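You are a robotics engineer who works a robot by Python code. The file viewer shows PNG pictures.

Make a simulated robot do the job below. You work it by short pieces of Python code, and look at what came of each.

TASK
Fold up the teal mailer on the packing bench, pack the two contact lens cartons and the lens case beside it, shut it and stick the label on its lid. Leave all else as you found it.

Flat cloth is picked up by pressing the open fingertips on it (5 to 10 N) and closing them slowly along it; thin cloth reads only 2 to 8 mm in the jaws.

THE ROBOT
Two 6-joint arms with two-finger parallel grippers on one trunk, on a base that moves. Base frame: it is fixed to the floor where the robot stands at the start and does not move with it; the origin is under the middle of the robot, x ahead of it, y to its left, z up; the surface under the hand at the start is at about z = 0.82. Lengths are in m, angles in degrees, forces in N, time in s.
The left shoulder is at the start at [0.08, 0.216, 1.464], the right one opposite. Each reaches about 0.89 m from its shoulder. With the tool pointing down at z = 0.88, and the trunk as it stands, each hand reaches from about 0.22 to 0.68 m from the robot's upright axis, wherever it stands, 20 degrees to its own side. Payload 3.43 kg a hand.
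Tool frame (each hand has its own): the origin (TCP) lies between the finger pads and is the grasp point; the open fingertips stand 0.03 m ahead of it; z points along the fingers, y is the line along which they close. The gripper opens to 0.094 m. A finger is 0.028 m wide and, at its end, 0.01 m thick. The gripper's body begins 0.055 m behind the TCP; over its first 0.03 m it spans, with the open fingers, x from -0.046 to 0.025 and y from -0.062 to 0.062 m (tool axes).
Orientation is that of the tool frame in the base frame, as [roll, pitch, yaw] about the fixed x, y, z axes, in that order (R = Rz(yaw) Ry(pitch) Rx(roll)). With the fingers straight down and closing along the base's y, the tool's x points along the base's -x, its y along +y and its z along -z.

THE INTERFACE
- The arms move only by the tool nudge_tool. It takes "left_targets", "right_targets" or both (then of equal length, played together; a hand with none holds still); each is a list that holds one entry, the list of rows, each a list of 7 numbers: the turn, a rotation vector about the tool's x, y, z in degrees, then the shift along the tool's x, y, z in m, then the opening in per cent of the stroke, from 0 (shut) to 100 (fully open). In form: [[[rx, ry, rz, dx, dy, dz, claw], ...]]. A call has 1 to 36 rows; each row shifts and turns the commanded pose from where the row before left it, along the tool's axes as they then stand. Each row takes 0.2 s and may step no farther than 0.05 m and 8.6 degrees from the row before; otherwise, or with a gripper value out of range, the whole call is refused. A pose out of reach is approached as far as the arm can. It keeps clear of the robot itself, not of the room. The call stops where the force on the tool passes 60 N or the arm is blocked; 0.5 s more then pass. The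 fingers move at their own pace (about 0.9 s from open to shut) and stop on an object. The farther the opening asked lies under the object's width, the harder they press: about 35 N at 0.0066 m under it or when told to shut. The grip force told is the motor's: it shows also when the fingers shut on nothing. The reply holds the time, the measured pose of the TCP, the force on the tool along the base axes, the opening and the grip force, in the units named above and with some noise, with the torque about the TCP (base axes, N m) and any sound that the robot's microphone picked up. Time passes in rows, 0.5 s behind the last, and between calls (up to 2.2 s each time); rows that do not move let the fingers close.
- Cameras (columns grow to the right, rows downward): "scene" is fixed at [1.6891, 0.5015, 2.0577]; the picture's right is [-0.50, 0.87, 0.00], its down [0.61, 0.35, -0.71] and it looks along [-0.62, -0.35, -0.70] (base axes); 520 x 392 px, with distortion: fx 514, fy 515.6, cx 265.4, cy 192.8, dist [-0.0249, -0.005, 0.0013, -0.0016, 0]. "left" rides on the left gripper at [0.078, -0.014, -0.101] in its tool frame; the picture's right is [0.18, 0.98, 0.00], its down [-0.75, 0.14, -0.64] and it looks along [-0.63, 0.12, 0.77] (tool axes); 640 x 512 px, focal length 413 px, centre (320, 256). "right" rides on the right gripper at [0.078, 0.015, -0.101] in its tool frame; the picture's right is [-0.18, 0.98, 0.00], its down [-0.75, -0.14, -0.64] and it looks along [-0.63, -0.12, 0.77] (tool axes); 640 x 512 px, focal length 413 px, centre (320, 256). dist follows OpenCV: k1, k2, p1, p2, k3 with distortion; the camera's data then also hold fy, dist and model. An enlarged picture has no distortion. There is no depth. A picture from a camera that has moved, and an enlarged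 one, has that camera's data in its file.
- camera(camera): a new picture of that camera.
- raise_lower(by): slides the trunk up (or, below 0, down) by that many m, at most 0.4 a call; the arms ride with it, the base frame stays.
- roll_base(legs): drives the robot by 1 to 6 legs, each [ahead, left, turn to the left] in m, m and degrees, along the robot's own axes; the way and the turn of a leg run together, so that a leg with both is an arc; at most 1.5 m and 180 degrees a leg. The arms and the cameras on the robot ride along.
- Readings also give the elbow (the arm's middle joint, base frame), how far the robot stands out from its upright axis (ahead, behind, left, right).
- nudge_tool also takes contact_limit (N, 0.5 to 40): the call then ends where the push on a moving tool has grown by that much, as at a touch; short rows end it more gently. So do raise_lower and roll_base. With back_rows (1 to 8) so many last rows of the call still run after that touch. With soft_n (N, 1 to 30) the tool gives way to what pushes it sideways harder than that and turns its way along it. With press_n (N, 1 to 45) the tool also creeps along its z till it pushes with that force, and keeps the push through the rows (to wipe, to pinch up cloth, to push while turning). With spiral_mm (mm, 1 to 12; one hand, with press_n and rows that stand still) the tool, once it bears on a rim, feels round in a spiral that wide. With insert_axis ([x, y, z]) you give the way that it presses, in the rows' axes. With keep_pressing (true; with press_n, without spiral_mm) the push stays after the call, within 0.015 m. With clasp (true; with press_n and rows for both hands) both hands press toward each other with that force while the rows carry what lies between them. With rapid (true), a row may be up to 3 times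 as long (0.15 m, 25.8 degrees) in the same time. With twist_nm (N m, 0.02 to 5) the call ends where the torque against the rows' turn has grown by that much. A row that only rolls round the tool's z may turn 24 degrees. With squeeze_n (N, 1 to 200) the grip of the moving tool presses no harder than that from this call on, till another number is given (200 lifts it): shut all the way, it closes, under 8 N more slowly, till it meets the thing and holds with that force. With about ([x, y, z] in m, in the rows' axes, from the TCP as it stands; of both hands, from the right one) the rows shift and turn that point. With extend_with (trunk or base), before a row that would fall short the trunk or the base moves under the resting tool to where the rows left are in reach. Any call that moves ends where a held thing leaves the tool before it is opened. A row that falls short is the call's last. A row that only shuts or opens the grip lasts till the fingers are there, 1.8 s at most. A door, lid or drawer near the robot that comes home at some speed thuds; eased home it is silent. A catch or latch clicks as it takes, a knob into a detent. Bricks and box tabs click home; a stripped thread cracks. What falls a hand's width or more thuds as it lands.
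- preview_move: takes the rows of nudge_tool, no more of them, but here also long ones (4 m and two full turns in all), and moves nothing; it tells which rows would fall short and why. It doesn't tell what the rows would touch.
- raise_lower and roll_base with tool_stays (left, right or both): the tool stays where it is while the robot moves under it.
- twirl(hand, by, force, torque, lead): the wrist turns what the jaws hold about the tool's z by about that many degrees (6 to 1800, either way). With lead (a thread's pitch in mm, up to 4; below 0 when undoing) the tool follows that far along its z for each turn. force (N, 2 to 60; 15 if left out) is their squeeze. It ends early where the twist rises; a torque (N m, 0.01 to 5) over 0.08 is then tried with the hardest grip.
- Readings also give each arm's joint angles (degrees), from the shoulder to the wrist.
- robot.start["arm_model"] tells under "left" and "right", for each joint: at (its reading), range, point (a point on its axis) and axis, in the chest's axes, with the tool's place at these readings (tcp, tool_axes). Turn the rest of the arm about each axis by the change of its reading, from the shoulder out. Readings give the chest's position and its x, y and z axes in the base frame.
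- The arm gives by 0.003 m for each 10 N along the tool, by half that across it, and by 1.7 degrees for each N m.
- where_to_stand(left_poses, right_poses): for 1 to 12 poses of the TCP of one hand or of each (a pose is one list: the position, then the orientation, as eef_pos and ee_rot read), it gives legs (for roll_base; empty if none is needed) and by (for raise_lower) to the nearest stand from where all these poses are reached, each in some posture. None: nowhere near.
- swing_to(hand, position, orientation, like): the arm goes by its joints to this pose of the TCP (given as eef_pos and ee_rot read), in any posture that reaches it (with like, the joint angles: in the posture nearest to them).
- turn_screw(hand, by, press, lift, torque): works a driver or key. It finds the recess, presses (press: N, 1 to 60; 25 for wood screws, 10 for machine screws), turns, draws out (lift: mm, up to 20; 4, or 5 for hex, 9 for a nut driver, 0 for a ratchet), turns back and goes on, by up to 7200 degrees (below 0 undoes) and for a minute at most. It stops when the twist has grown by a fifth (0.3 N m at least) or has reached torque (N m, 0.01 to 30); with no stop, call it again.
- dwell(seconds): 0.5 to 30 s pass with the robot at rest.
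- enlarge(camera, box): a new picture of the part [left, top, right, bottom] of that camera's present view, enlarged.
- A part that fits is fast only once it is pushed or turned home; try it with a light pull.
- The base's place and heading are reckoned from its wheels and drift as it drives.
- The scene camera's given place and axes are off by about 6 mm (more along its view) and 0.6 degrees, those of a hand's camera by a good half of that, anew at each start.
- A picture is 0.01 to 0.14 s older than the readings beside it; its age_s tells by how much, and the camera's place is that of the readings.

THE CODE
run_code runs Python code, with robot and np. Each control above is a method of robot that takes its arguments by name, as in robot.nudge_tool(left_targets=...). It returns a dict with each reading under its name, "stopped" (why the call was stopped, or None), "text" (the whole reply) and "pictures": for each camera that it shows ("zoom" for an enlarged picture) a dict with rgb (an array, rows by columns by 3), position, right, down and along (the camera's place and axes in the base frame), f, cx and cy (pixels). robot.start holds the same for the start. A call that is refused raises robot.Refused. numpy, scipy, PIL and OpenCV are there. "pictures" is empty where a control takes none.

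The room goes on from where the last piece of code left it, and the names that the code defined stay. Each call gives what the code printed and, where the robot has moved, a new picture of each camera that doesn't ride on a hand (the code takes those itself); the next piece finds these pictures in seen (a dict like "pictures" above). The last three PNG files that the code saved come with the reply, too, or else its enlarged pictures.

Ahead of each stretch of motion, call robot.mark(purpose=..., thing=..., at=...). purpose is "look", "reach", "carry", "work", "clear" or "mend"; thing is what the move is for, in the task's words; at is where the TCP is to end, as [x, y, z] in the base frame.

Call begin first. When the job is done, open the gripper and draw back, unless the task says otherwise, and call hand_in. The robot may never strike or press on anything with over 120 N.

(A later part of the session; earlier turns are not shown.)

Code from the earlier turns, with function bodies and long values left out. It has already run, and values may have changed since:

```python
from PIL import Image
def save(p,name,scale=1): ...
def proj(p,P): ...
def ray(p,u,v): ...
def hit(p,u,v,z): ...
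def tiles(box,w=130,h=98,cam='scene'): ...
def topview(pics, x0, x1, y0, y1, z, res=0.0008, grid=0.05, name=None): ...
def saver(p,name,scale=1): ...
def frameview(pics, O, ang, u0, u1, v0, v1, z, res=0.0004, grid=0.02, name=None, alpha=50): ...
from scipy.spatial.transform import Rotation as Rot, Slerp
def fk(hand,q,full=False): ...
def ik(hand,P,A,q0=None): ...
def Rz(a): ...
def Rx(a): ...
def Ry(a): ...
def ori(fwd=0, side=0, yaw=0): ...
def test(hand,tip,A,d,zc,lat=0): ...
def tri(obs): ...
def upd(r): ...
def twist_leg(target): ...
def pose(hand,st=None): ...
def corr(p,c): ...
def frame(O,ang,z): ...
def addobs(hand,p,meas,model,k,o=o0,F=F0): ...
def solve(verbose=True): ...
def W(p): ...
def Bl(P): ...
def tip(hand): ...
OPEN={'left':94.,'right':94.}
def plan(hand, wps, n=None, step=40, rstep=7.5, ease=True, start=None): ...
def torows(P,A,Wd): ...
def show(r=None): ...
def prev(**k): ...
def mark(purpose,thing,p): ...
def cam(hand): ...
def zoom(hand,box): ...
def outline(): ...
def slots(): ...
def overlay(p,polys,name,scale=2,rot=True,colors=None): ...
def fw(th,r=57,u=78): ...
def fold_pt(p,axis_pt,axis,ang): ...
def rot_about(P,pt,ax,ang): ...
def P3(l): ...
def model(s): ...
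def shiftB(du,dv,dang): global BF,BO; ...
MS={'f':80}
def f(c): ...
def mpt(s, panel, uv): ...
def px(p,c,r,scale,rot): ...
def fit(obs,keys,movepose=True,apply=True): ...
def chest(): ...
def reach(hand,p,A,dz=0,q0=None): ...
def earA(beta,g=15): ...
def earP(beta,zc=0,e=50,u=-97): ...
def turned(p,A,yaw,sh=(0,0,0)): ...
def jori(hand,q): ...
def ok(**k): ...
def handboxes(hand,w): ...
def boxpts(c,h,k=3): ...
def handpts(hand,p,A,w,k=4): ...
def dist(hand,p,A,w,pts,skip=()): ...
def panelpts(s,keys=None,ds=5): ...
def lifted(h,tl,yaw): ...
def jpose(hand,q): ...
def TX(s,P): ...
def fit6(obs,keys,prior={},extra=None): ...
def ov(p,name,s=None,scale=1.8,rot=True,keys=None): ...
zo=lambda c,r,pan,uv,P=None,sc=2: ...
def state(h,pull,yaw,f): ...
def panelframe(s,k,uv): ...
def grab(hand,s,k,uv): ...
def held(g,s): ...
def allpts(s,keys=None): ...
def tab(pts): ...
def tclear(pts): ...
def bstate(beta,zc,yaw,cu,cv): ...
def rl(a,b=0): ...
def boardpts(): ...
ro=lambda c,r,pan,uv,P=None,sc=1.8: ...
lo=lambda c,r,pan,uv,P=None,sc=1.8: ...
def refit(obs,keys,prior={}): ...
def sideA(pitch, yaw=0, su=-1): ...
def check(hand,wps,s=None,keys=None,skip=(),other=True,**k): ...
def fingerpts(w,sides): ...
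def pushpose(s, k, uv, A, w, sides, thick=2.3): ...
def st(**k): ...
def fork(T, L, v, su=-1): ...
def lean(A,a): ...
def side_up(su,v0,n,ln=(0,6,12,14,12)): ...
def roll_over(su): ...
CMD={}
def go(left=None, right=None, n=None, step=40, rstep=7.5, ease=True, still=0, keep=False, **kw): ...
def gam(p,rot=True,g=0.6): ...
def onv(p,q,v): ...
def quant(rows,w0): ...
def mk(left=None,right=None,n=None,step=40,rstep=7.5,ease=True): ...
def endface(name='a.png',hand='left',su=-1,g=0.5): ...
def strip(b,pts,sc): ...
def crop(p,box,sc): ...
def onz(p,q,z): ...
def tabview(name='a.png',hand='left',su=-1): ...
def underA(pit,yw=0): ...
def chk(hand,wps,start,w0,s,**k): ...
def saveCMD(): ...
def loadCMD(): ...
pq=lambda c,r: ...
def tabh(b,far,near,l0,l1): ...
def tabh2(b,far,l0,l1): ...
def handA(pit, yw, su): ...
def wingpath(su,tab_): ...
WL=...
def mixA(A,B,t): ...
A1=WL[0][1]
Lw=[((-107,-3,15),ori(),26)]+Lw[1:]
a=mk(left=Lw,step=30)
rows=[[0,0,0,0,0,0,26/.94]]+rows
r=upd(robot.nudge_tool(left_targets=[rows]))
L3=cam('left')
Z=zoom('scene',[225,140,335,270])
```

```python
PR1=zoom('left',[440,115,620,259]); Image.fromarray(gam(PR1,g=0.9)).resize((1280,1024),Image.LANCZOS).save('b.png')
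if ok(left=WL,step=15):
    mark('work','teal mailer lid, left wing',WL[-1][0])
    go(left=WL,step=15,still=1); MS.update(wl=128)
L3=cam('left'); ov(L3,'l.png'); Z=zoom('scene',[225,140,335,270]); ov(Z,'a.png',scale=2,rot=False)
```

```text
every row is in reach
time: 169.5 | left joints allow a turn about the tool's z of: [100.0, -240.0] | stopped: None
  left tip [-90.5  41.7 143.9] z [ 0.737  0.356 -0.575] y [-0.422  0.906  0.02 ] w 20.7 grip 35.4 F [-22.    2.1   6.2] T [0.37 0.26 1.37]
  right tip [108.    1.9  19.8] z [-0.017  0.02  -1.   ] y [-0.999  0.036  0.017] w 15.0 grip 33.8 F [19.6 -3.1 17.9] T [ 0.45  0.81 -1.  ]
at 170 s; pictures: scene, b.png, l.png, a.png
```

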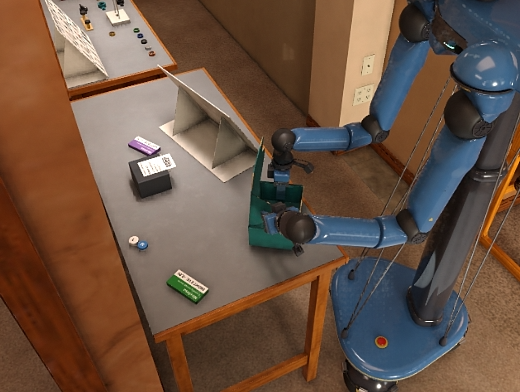

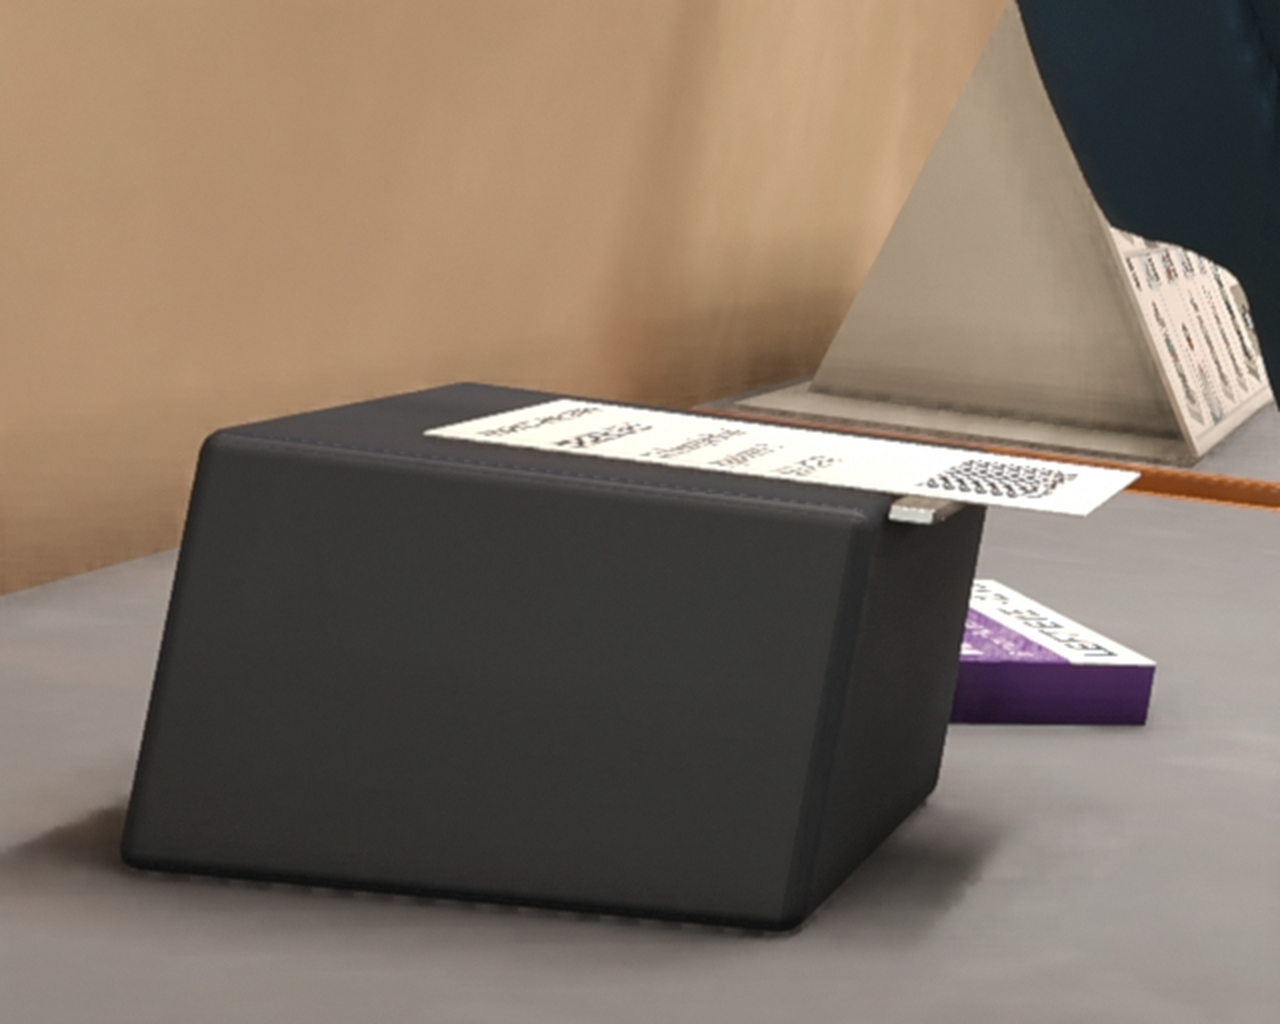

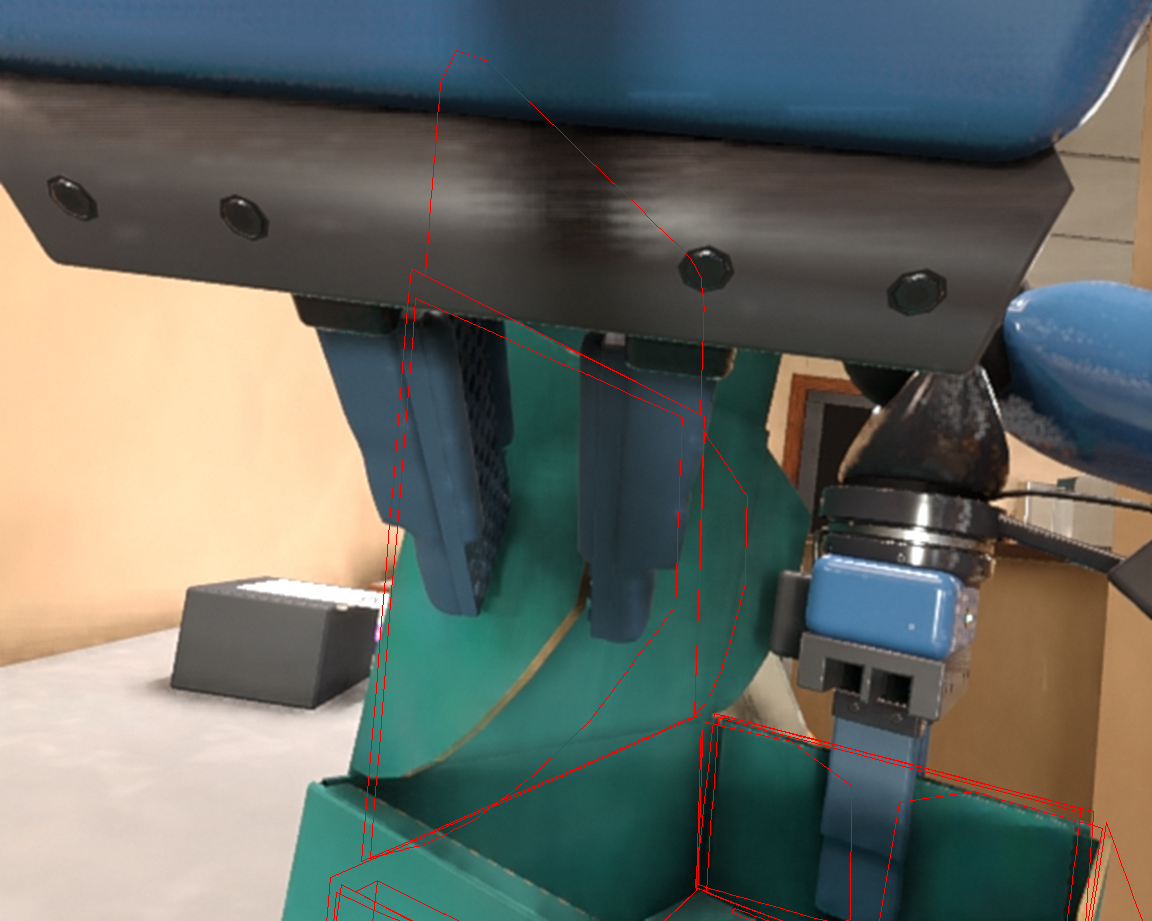

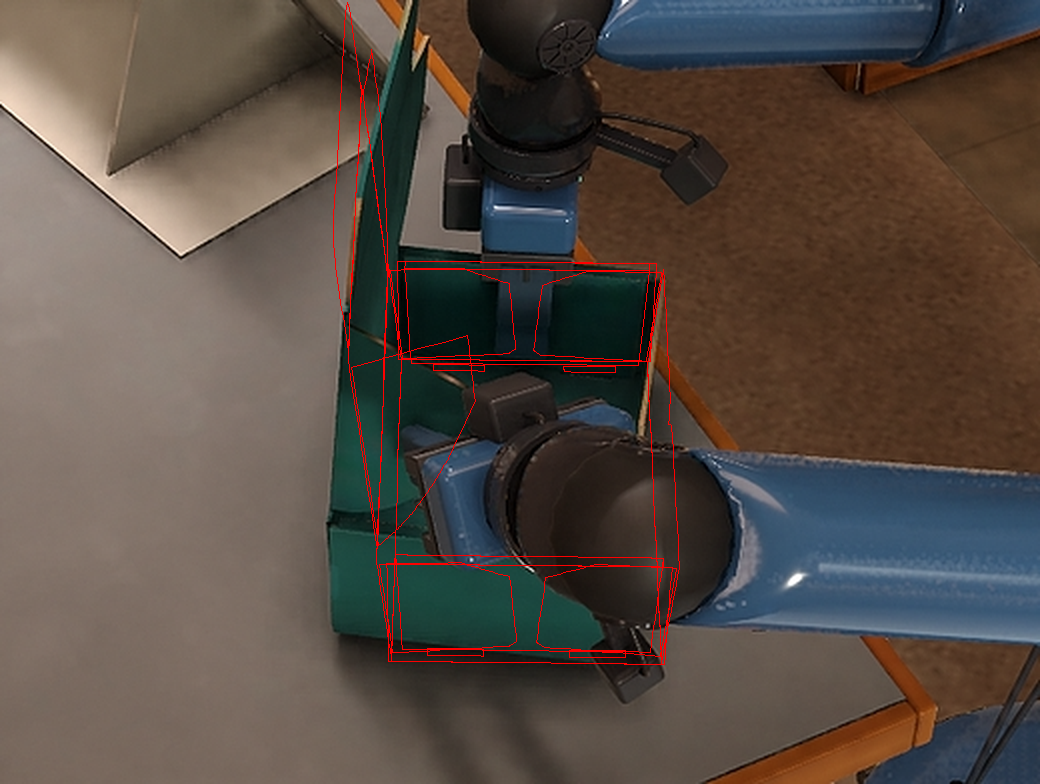

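```python
CMD['left']=(WL[-1][0].copy(),WL[-1][1])
mark('mend','teal mailer lid, left wing',(-114,22,139))
Lw=[((-92,40,142),handA(35,21,-1),30),((-108,28,140),handA(35,19,-1),42),((-113,18,139),handA(35,17,-1),42)]
go(left=Lw,n=6,still=1)
L3=cam('left'); ov(L3,'l.png',st(wl=80)); Z=zoom('scene',[225,140,335,270]); ov(Z,'a.png',st(wl=80),scale=2,rot=False); R3=cam('right'); ov(R3,'r.png',st(wl=80))
```

```text
time: 171.1 | left joints allow a turn about the tool's z of: [90.0, -240.0] | stopped: None
  left tip [-115.1   19.3  138.5] z [ 0.782  0.243 -0.574] y [-0.296  0.955  0.   ] w 42.1 grip 0.2 F [-0.5  0.6  0.1] T [ 0.05 -0.02  0.04]
  right tip [103.3   4.   18.5] z [ 0.004  0.012 -1.   ] y [-1.     0.012 -0.003] w 13.7 grip 28.2 F [ 1.3 -1.6 17. ] T [ 0.3  -0.1  -0.34]
at 171 s; pictures: scene, l.png, a.png, r.png
```

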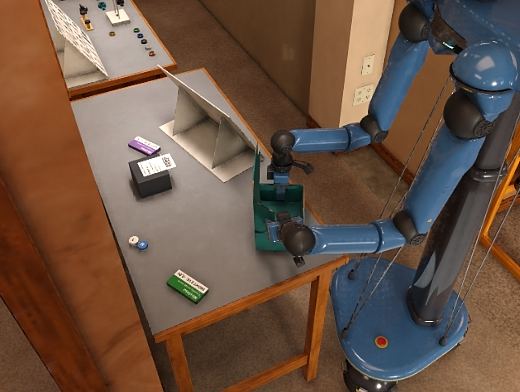

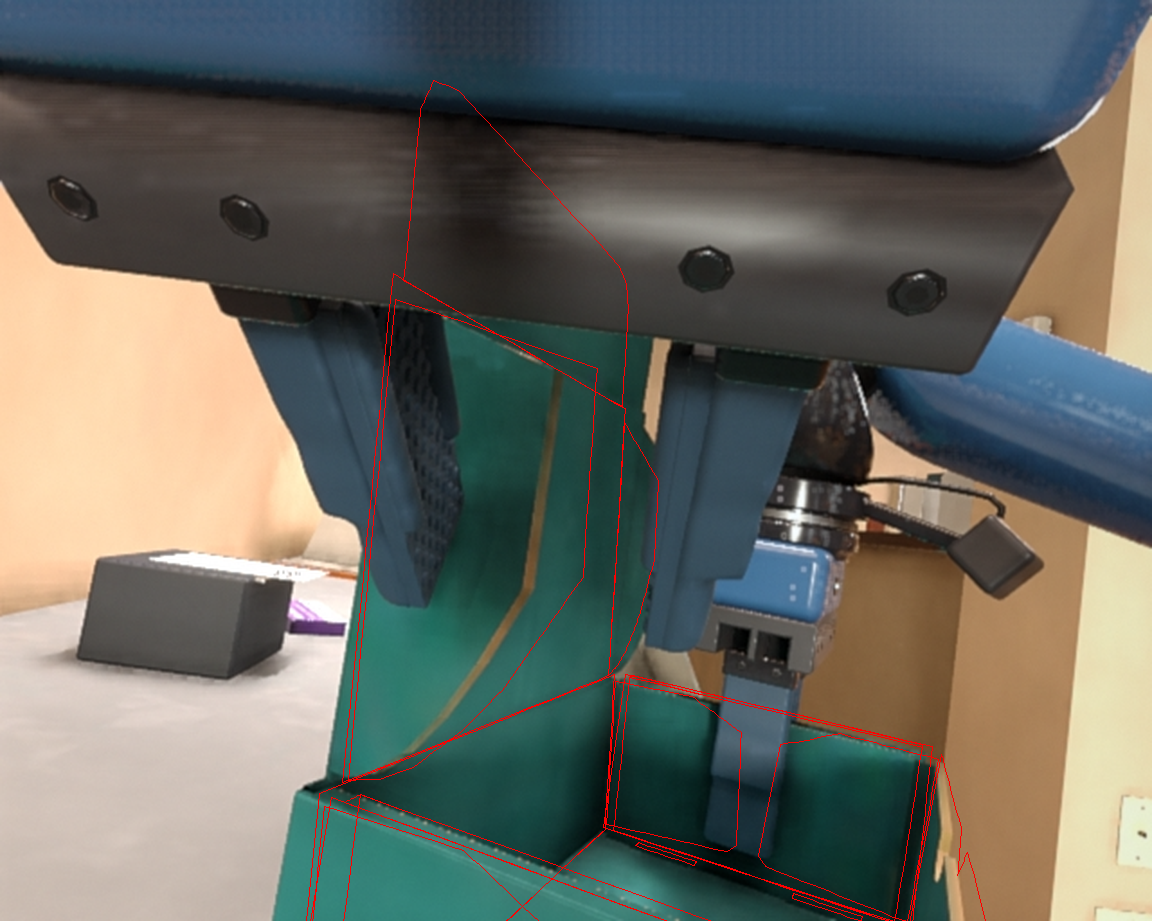

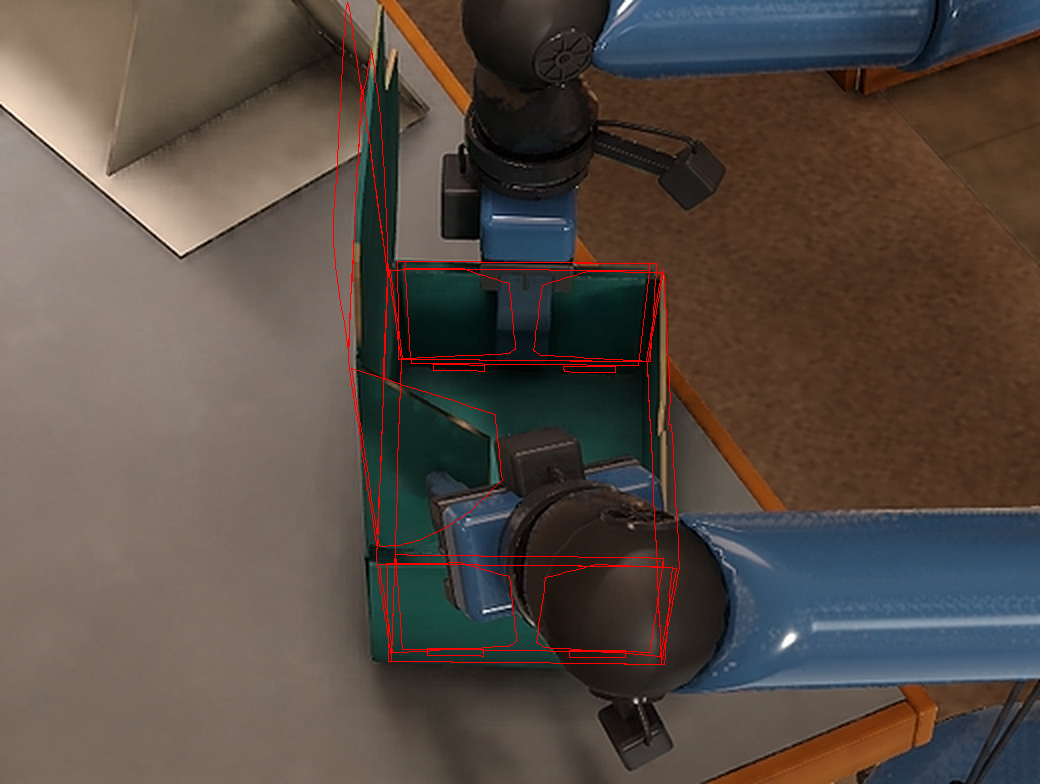

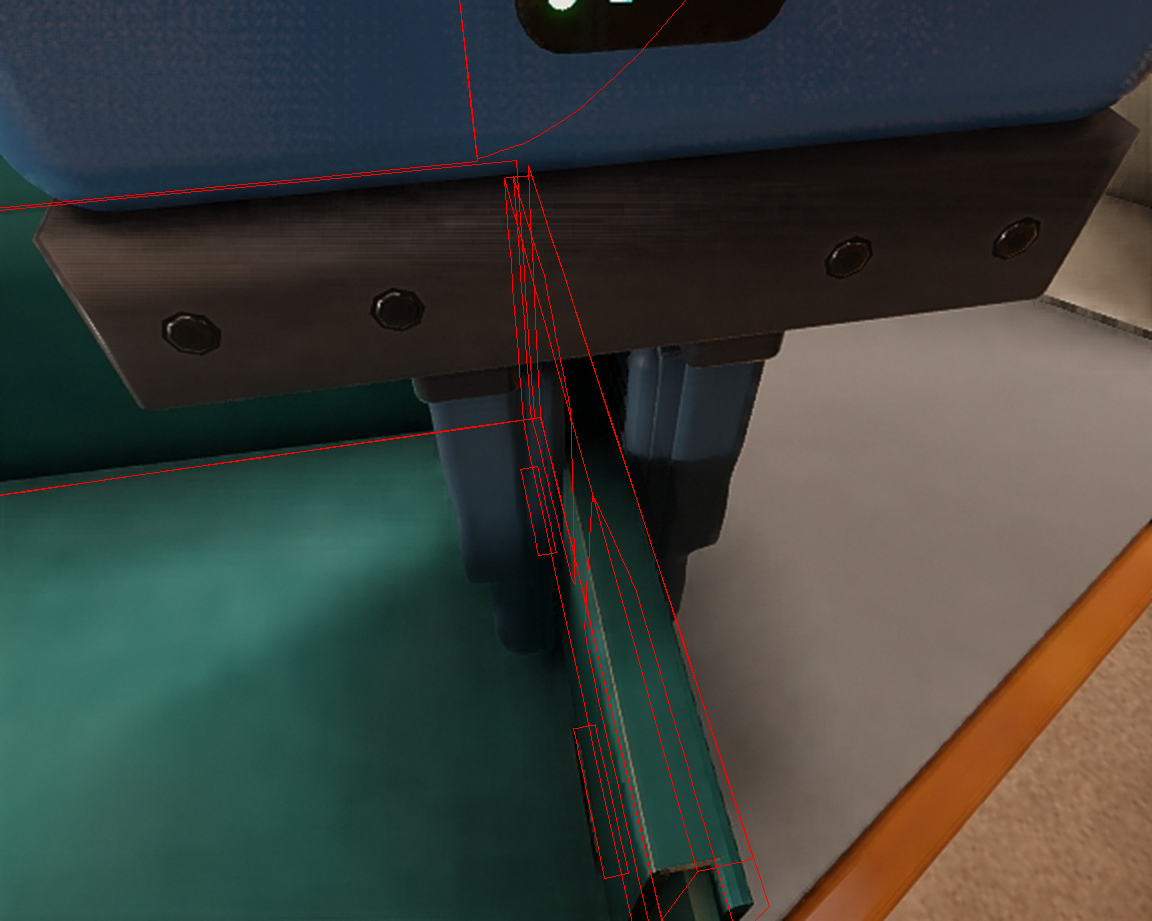

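```python
saveCMD(); MS.update(wl=72,lid=4)
obs=[zo(372,660,'base',(-109.5,70.4,-1)),zo(490,437,'wl',(-164.5,248)),zo(360,370,'wl',(-98,272)),lo(560,372,'wl',(-164.5,248)),lo(528,592,'wl',(-164.5,202)),lo(298,792,'sl',(-184.3,70.4,-1)),
     lo(605,828,'base',(100.5,68)),zo(666,274,'f',(106.5,-143)),zo(393,52,'wr',(164.5,248)),ro(752,905,'sr',(184.3,-70.4,-1))]
refit(obs,['wl','lid','f'],{'f':(86,2)}); loadCMD()
ov(L3,'l.png'); ov(Z,'a.png',scale=2,rot=False); show()
```

```text
{'du': -4.1, 'dv': 4.2, 'yaw': -2.1, 'wl': 70.8, 'lid': 4.6, 'f': 85.1} res [ 0.4  1.1 -0.3  1.2 -1.2 -1.9 -0.5 -1.3 -0.3 -1.4 -1.9  0.9  1.2 -2.9
 -0.2  0.4 -0.9 -2.4  1.5 -0.8 -0.5]
moved by [-1.6  4.1  0. ]
  left tip [-114.    11.   138.5] z [ 0.773  0.271 -0.574] y [-0.331  0.944  0.   ] w 42.1 grip 0.2 F [-0.5  0.6  0.1] T [ 0.05 -0.01  0.04]
  right tip [104.8   3.7  18.5] z [ 0.003  0.012 -1.   ] y [-1.    -0.025 -0.003] w 13.7 grip 28.2 F [ 1.3 -1.6 17. ] T [ 0.3  -0.09 -0.34]
at 171 s; pictures: l.png, a.png
```

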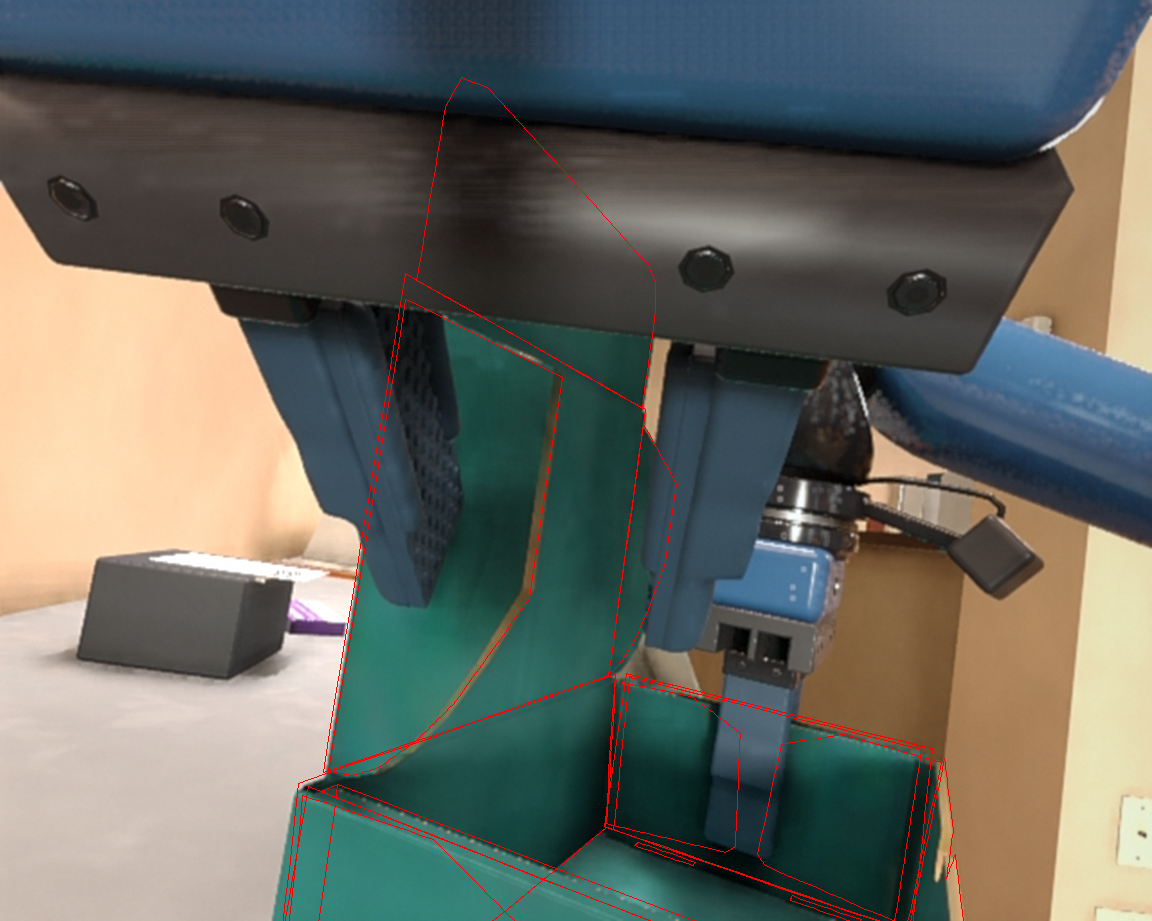

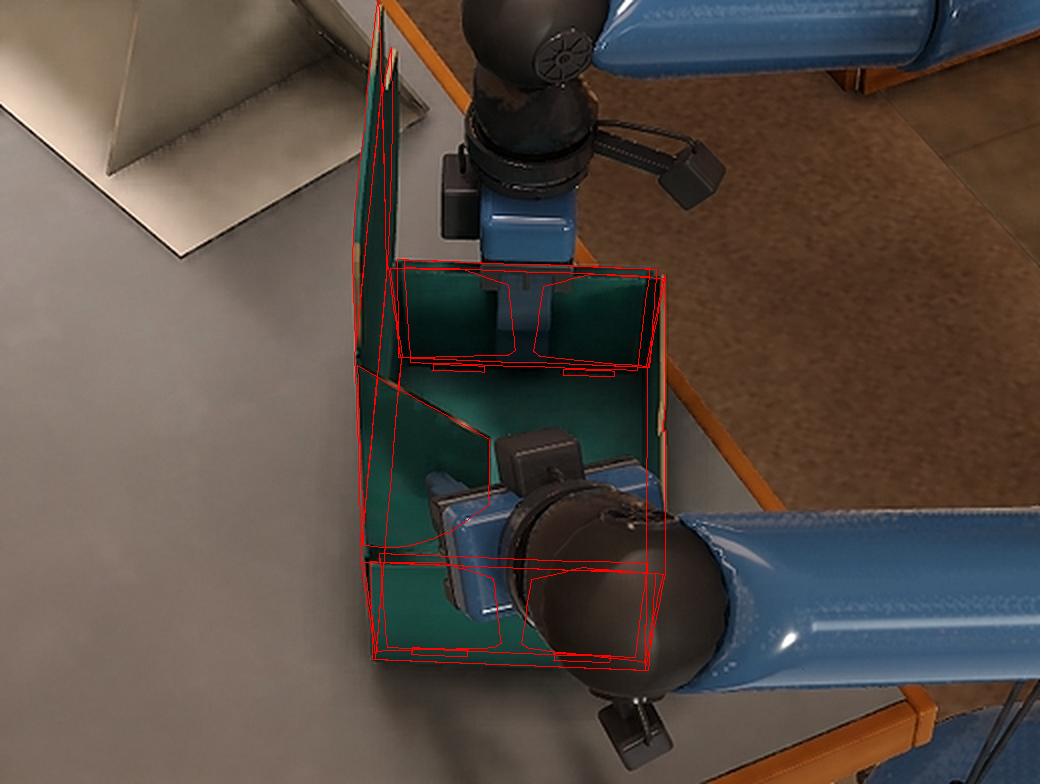

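```python
WL2=wingpath(-1,[(90,4,35,19,42,46),(110,3,35,20,42,45),(130,1,35,21,42,44)])
mark('work','teal mailer lid, left wing',WL2[-1][0])
go(left=WL2,step=12,still=1,contact_limit=10); MS.update(wl=128,lid=1)
L3=cam('left'); ov(L3,'l.png'); Z=zoom('scene',[225,140,335,270]); ov(Z,'a.png',scale=2,rot=False)
```

```text
90 [-100.1    7.   138. ] (38, 'finger') (65, 'body') (363, 'finger') [  13    5  102   56 -100  -76] e0 elbow [-181 -353  214] wrist [-282  -56  273]
110 [-82.6   8.5 138.8] (38, 'finger') (66, 'body') (347, 'finger') [ 10   4 104  55 -97 -73] e0 elbow [-176 -359  212] wrist [-264  -57  274]
130 [-67.4  16.5 139.9] (33, 'finger') (53, 'body') (331, 'finger') [  7   4 104  55 -94 -71] e0 elbow [-174 -357  212] wrist [-247  -52  275]
time: 173.5 | left joints allow a turn about the tool's z of: [100.0, -240.0] | stopped: None
  left tip [-68.   15.6 139.7] z [ 0.761  0.292 -0.579] y [-0.36   0.933 -0.002] w 42.0 grip 0.4 F [-3.5 -0.3 -0.2] T [0.   0.01 0.14]
  right tip [105.1   3.7  18.4] z [ 0.001  0.011 -1.   ] y [-1.    -0.025 -0.002] w 13.6 grip 28.1 F [ 4.8  0.2 15.3] T [ 0.12  0.12 -0.34]
at 174 s; pictures: scene, l.png, a.png
```

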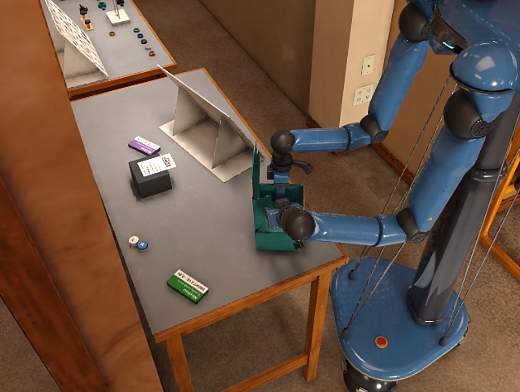

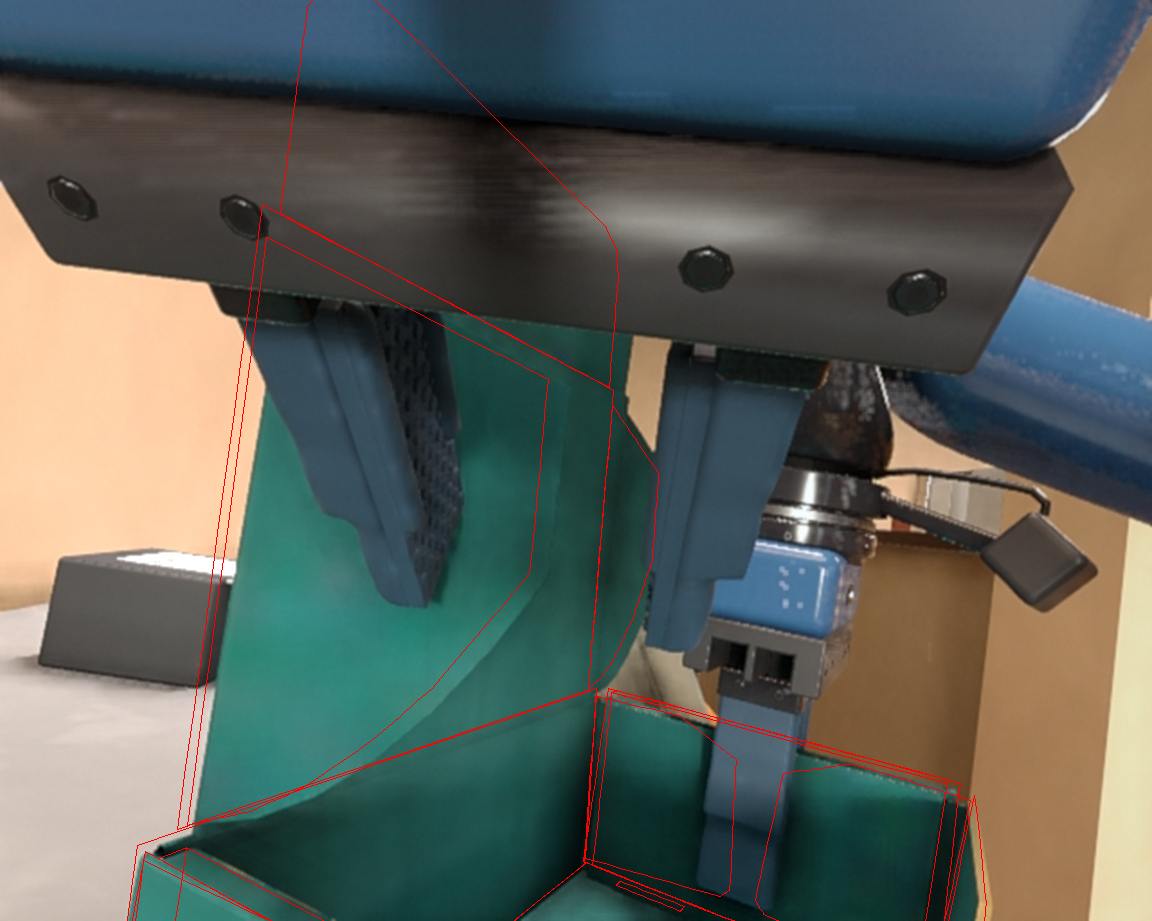

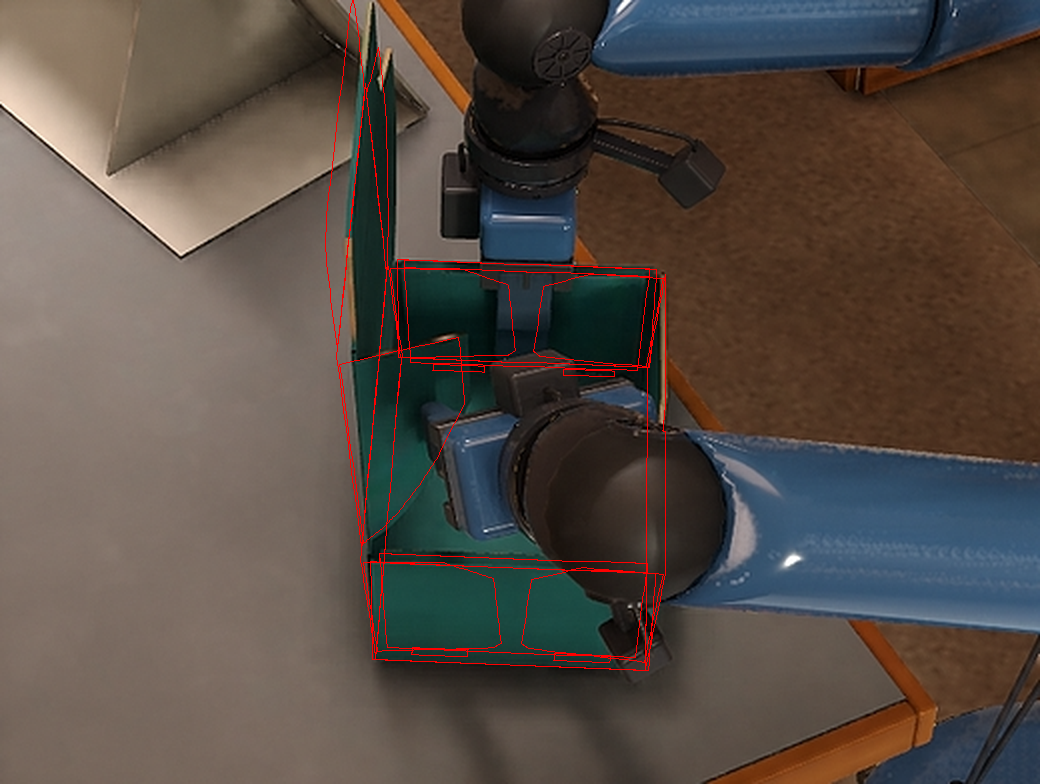

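```python
MS.update(wl=84,lid=3)
Ap=Rx(18)@handA(90,0,-1); p,A=tip('left'); print(np.round(Ap,2))
Lw=[((-100,4,138),handA(35,19,-1),42),((-122,-10,134),mixA(handA(35,19,-1),Ap,.2),36),((-118,-38,108),mixA(handA(35,19,-1),Ap,.65),8),((-105.5,-42,84),Ap,0)]
check('left',Lw,step=22,keys=['b','lid','flap','f','sl','tl']); check('left',Lw,step=22,keys=['wl']); ok(left=Lw,step=22); print(reach('left',Lw[-1][0],Ap))
```

```text
[[-1.   -0.    0.  ]
 [-0.    0.95  0.31]
 [-0.    0.31 -0.95]]
left box [(31, 'finger'), (34, 'finger'), (41, 'finger'), (49, 'finger'), (48, 'finger'), (44, 'finger'), (39, 'finger'), (33, 'finger'), (26, 'finger'), (18, 'finger'), (9, 'finger'), (5, 'finger')]
   board 332 bench 83 other hand (93, 'finger')
left box [(-6, 'finger'), (-5, 'finger'), (-2, 'finger'), (8, 'finger'), (13, 'finger'), (14, 'finger'), (21, 'finger'), (32, 'finger'), (35, 'body'), (25, 'body'), (22, 'body'), (22, 'body')]
   board 332 bench 83 other hand (93, 'finger')
every row is in reach
[-16  -5 120  -3 -97 -81] e0 elbow [-159 -413  207] wrist [-106 -115  307]
at 174 s; pictures: scene
```

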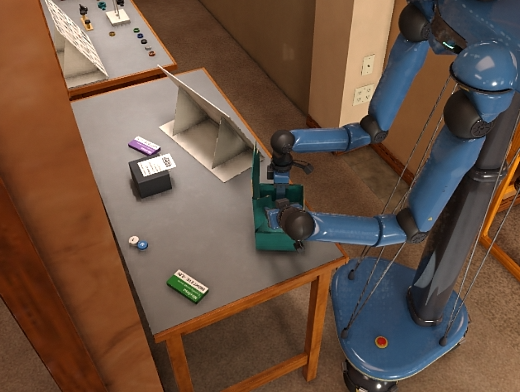

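```python
mark('reach','teal mailer left side wall',(-105.5,-42,78))
go(left=Lw,step=22)
mark('work','teal mailer left side wall',(-105.5,-42,77))
r=go(left=[((-105.5,-42,62),Ap,0)],n=4,still=2,keep=True)
L3=cam('left'); ov(L3,'l.png'); Z=zoom('scene',[225,140,335,270]); ov(Z,'a.png',scale=2,rot=False)
```

```text
time: 176.7 | left joints allow a turn about the tool's z of: [90.0, -250.0] | stopped: None
  left tip [-105.4  -44.3   83.9] z [ 0.01   0.311 -0.95 ] y [0.002 0.951 0.311] w 0.1 grip 27.1 F [-0.3 -0.4  0. ] T [ 0.03 -0.   -0.04]
  right tip [104.5   3.6  18.4] z [ 0.003  0.009 -1.   ] y [-1.    -0.029 -0.003] w 13.6 grip 27.2 F [ 2.7 -1.6 16. ] T [ 0.39 -0.08 -0.3 ]
time: 178.0 | left joints allow a turn about the tool's z of: [90.0, -250.0] | stopped: None
  left tip [-104.7  -43.    74.8] z [ 0.005  0.321 -0.947] y [0.003 0.947 0.321] w 0.1 grip 26.8 F [-1.2 -8.2 32.7] T [-0.2  -0.07  0.  ]
  right tip [104.6   3.6  18.4] z [ 0.003  0.009 -1.   ] y [-1.    -0.029 -0.003] w 13.6 grip 27.6 F [ 0.5  5.1 12.9] T [-0.11 -0.04 -0.26]
at 178 s; pictures: scene, l.png, a.png
```

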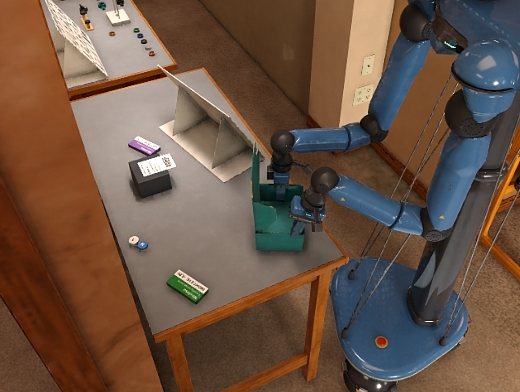

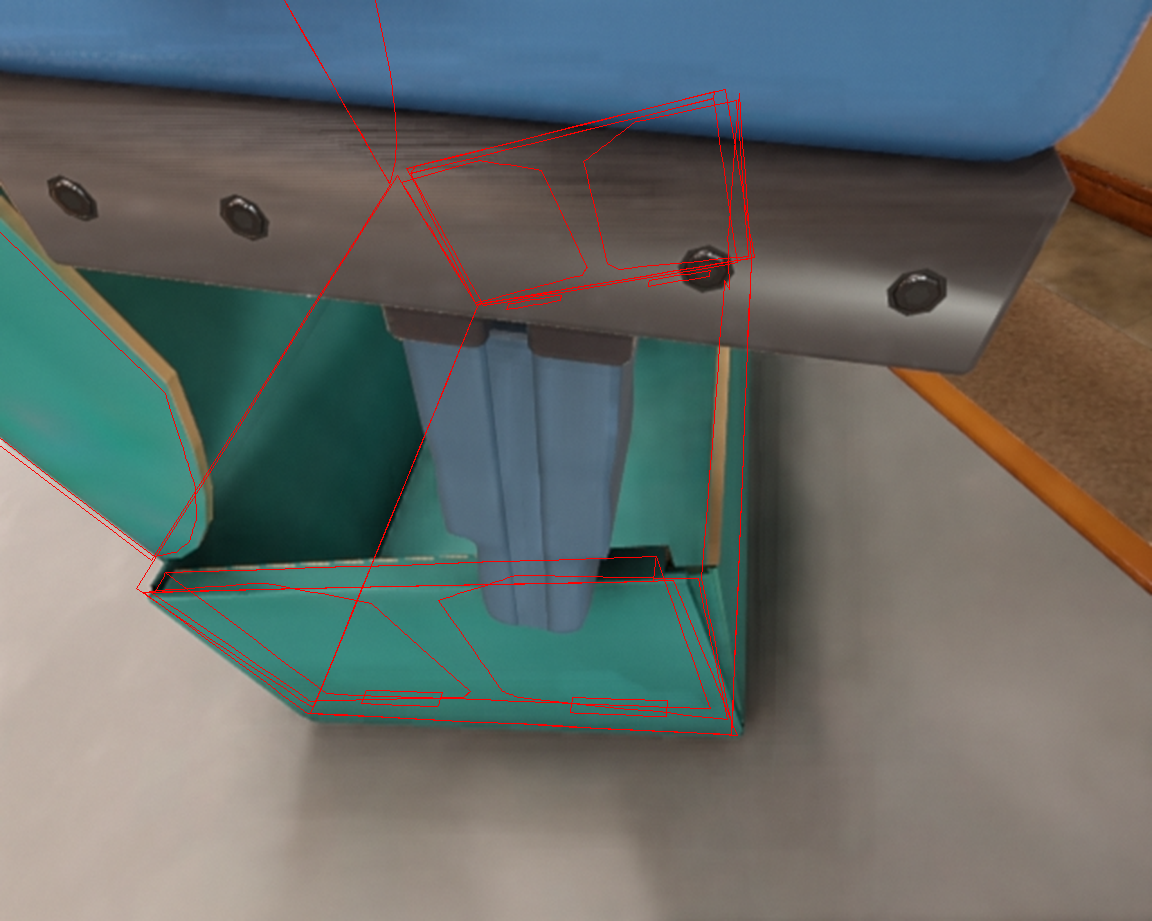

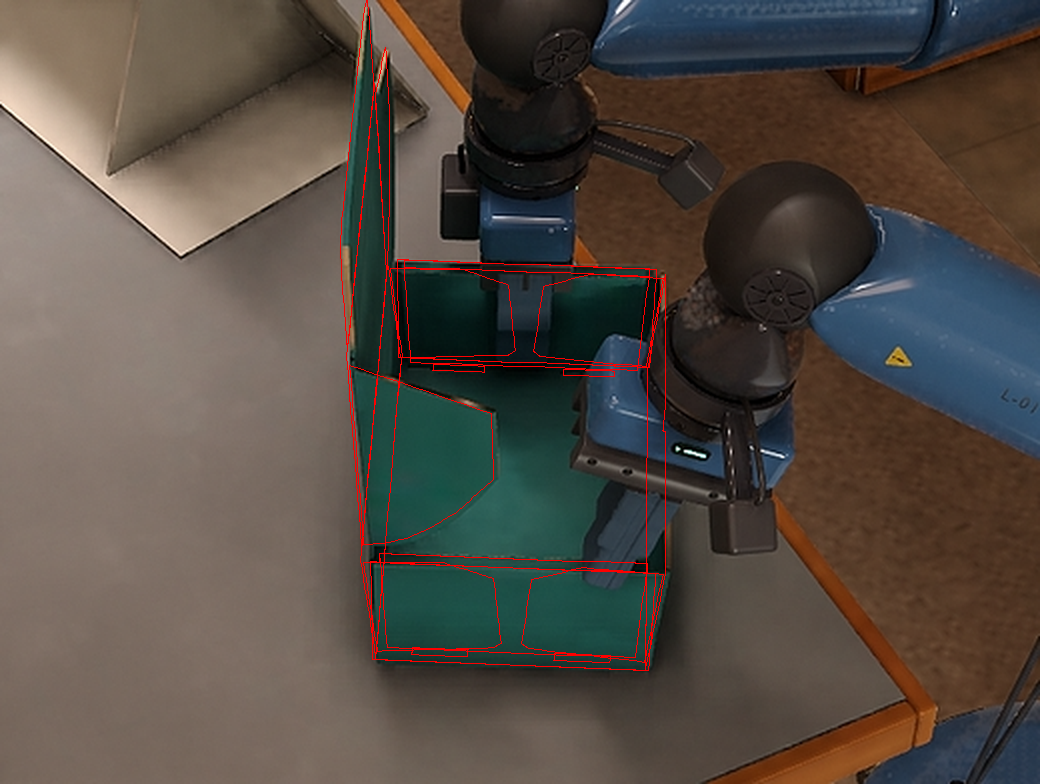

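```python
MS.update(wl=85,lid=3)
WR=wingpath(1,[(0,3,35,20,58,50),(28,7,35,18,50,49),(55,7,35,17,46,48),(80,5,35,18,46,46),(105,4,35,19,46,45),(130,2,35,21,46,44)])
A1=WR[0][1]
Rw=[((105,2,18),ori(),26),((105,-2,60),ori(5),28),((111,-6,96),mixA(ori(8),A1,.12),32),((160,6,128),mixA(ori(8),A1,.6),46),((180,50,140),mixA(ori(8),A1,.93),58),((166,65,140),A1,58),(WR[0][0]+[0,6,0],A1,58)]
check('right',Rw[1:],step=30,start=(np.array(Rw[0][0],float),Rw[0][1])); print(CMD['right'][0])
ok(right=Rw,step=30)
```

```text
0 [135.7  61.4 136.7] (42, 'finger') (44, 'body') (51, 'body') [ 13   3 104  53 -90 -69] e0 elbow [ 277 -316  213] wrist [317  -4 271]
28 [134.7  29.3 136.6] (40, 'finger') (47, 'body') (77, 'body') [ 14  -1 108  54 -92 -70] e0 elbow [ 274 -341  210] wrist [318 -30 271]
55 [125.   14.1 136. ] (38, 'finger') (54, 'body') (93, 'body') [ 13  -3 110  54 -92 -70] e0 elbow [ 272 -354  209] wrist [309 -42 271]
80 [107.7   6.6 137.2] (37, 'finger') (62, 'body') (109, 'body') [ 10  -5 112  53 -89 -67] e0 elbow [ 270 -366  208] wrist [291 -53 272]
105 [ 86.7   4.9 138. ] (38, 'finger') (68, 'body') (121, 'body') [  6  -5 113  51 -86 -64] e0 elbow [ 270 -371  208] wrist [269 -58 273]
130 [ 66.8  13.4 139.2] (32, 'finger') (53, 'body') (126, 'body') [  2  -5 113  49 -81 -60] e0 elbow [ 269 -368  208] wrist [247 -56 274]
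right box [(1, 'finger'), (4, 'finger'), (11, 'finger'), (13, 'finger'), (22, 'finger'), (30, 'finger'), (37, 'finger'), (44, 'finger'), (47, 'finger'), (42, 'finger'), (36, 'finger'), (28, 'finger'), (22, 'finger'), (18, 'finger'), (14, 'finger'), (8, 'finger')]
   board 41 bench 20 other hand (104, 'body')
[105.94333907  -0.23448684  11.        ]
every row is in reach
at 178 s; pictures: scene
```

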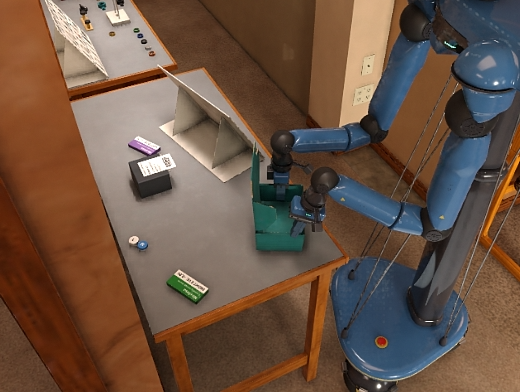

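```python
a=mk(right=Rw,step=30); rows=a['right_targets'][0]
for r_ in rows: r_[6]=max(r_[6],26/.94)
rows=[[0,0,0,0,0,0,26/.94]]+rows
mark('reach','teal mailer lid, right wing',Rw[-1][0])
r=upd(robot.nudge_tool(right_targets=[rows])); OPEN['right']=rows[-1][6]*.94; CMD.pop('right'); show(r)
R3=cam('right'); ov(R3,'r.png'); Z=zoom('scene',[225,140,335,270]); ov(Z,'a.png',scale=2,rot=False)
```

```text
time: 183.3 | right joints allow a turn about the tool's z of: [240.0, -100.0] | stopped: None
  left tip [-104.7  -42.6   74.8] z [ 0.005  0.321 -0.947] y [0.003 0.947 0.321] w 0.1 grip 27.7 F [-0.6 -7.4 32.5] T [-0.2  -0.05  0.02]
  right tip [134.6  66.8 138.5] z [-0.766  0.288 -0.575] y [-0.347 -0.938 -0.007] w 58.2 grip 0.1 F [-0.5 -0.1  0.1] T [-0.01  0.02  0.02]
at 183 s; pictures: scene, r.png, a.png
```

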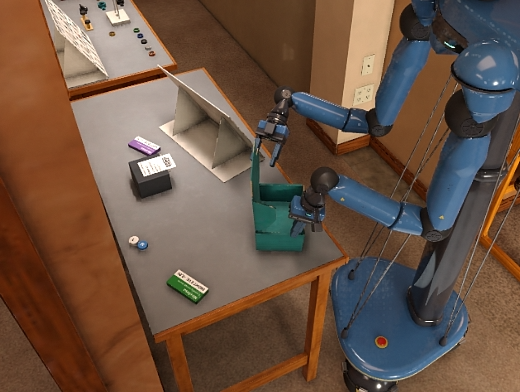

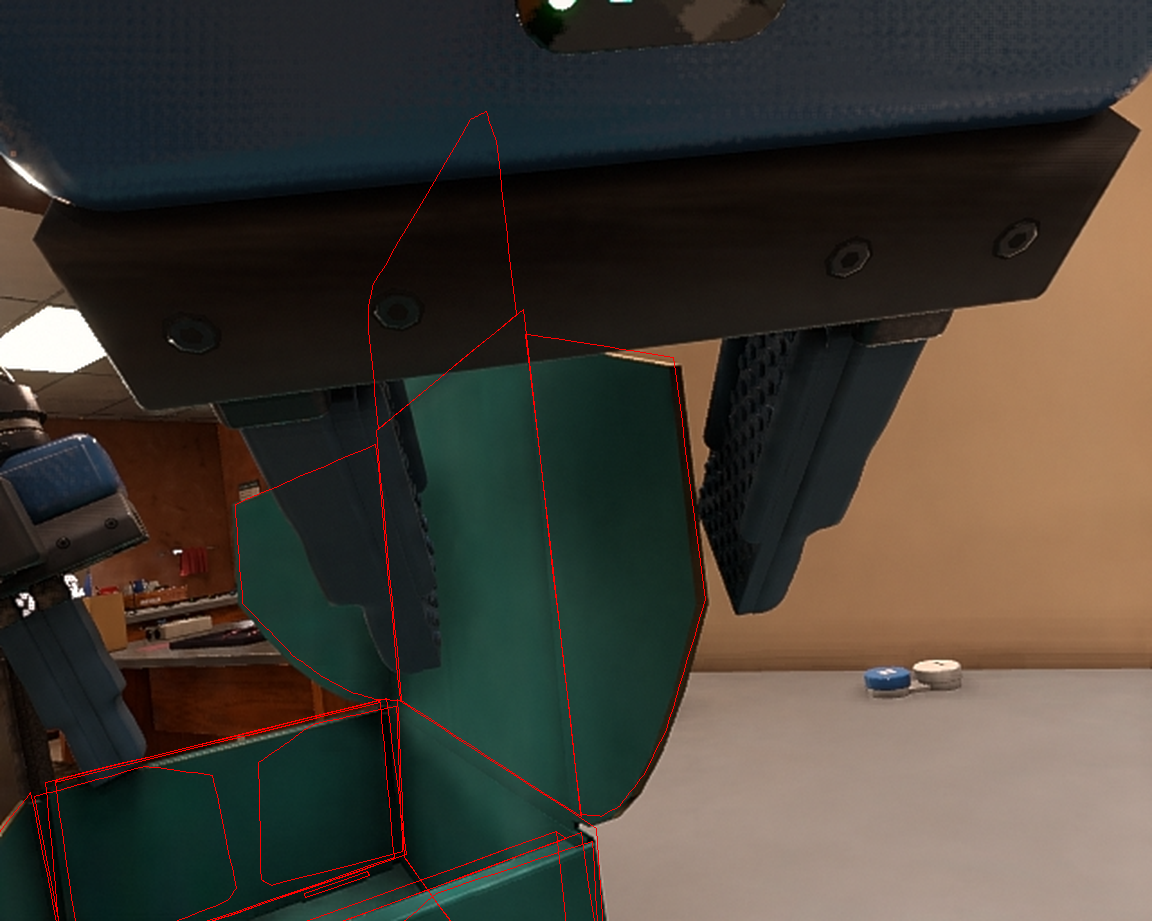

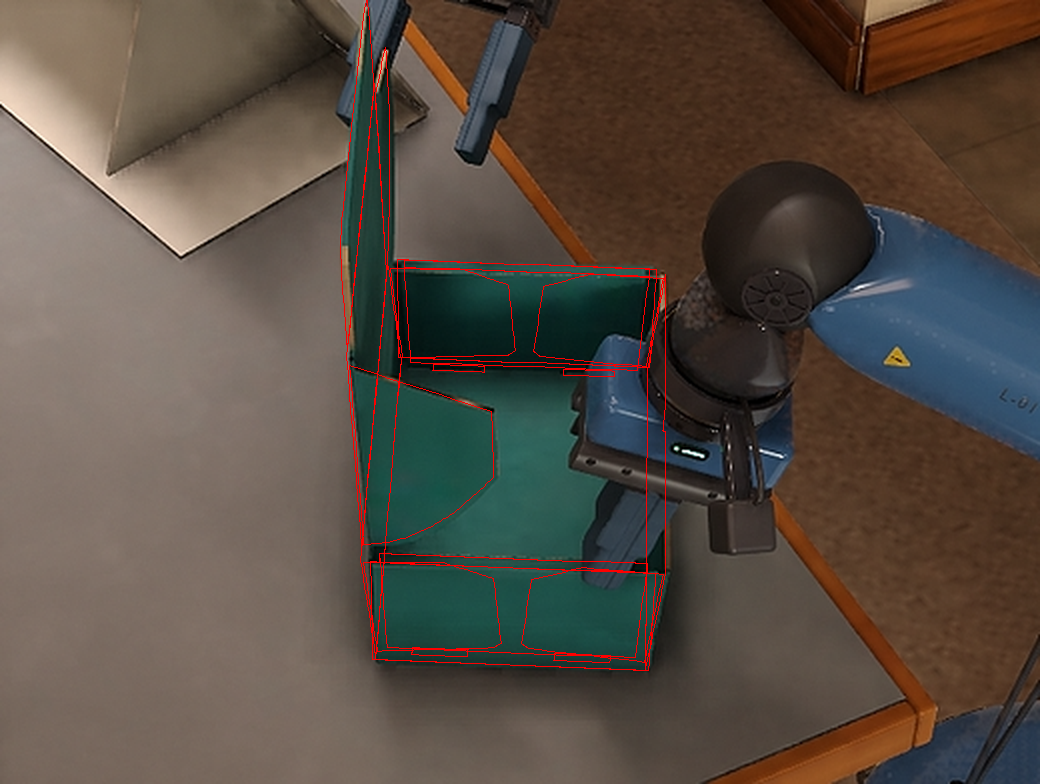

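```python
LC1=zoom('right',[80,92,187,177]); Image.fromarray(gam(LC1,g=0.9)).resize((1280,1024),Image.LANCZOS).save('b.png')
if ok(right=WR,step=15):
    mark('work','teal mailer lid, right wing',WR[-1][0])
    go(right=WR,step=15,still=1); MS.update(wr=128,lid=3)
R3=cam('right'); ov(R3,'r.png'); Z=zoom('scene',[225,140,335,270]); ov(Z,'a.png',scale=2,rot=False)
```

```text
every row is in reach
time: 185.5 | right joints allow a turn about the tool's z of: [230.0, -110.0] | stopped: None
  left tip [-106.6  -41.3   74.1] z [-0.006  0.321 -0.947] y [0.005 0.947 0.321] w 0.1 grip 26.8 F [-5.6 -6.9 32.5] T [-0.17  0.06 -0.01]
  right tip [ 69.3  15.7 140.6] z [-0.763  0.296 -0.575] y [-0.361 -0.933 -0.001] w 45.8 grip 1.3 F [ 4.2 -0.5  0.8] T [ 0.   -0.04 -0.21]
at 185 s; pictures: scene, b.png, r.png, a.png
```

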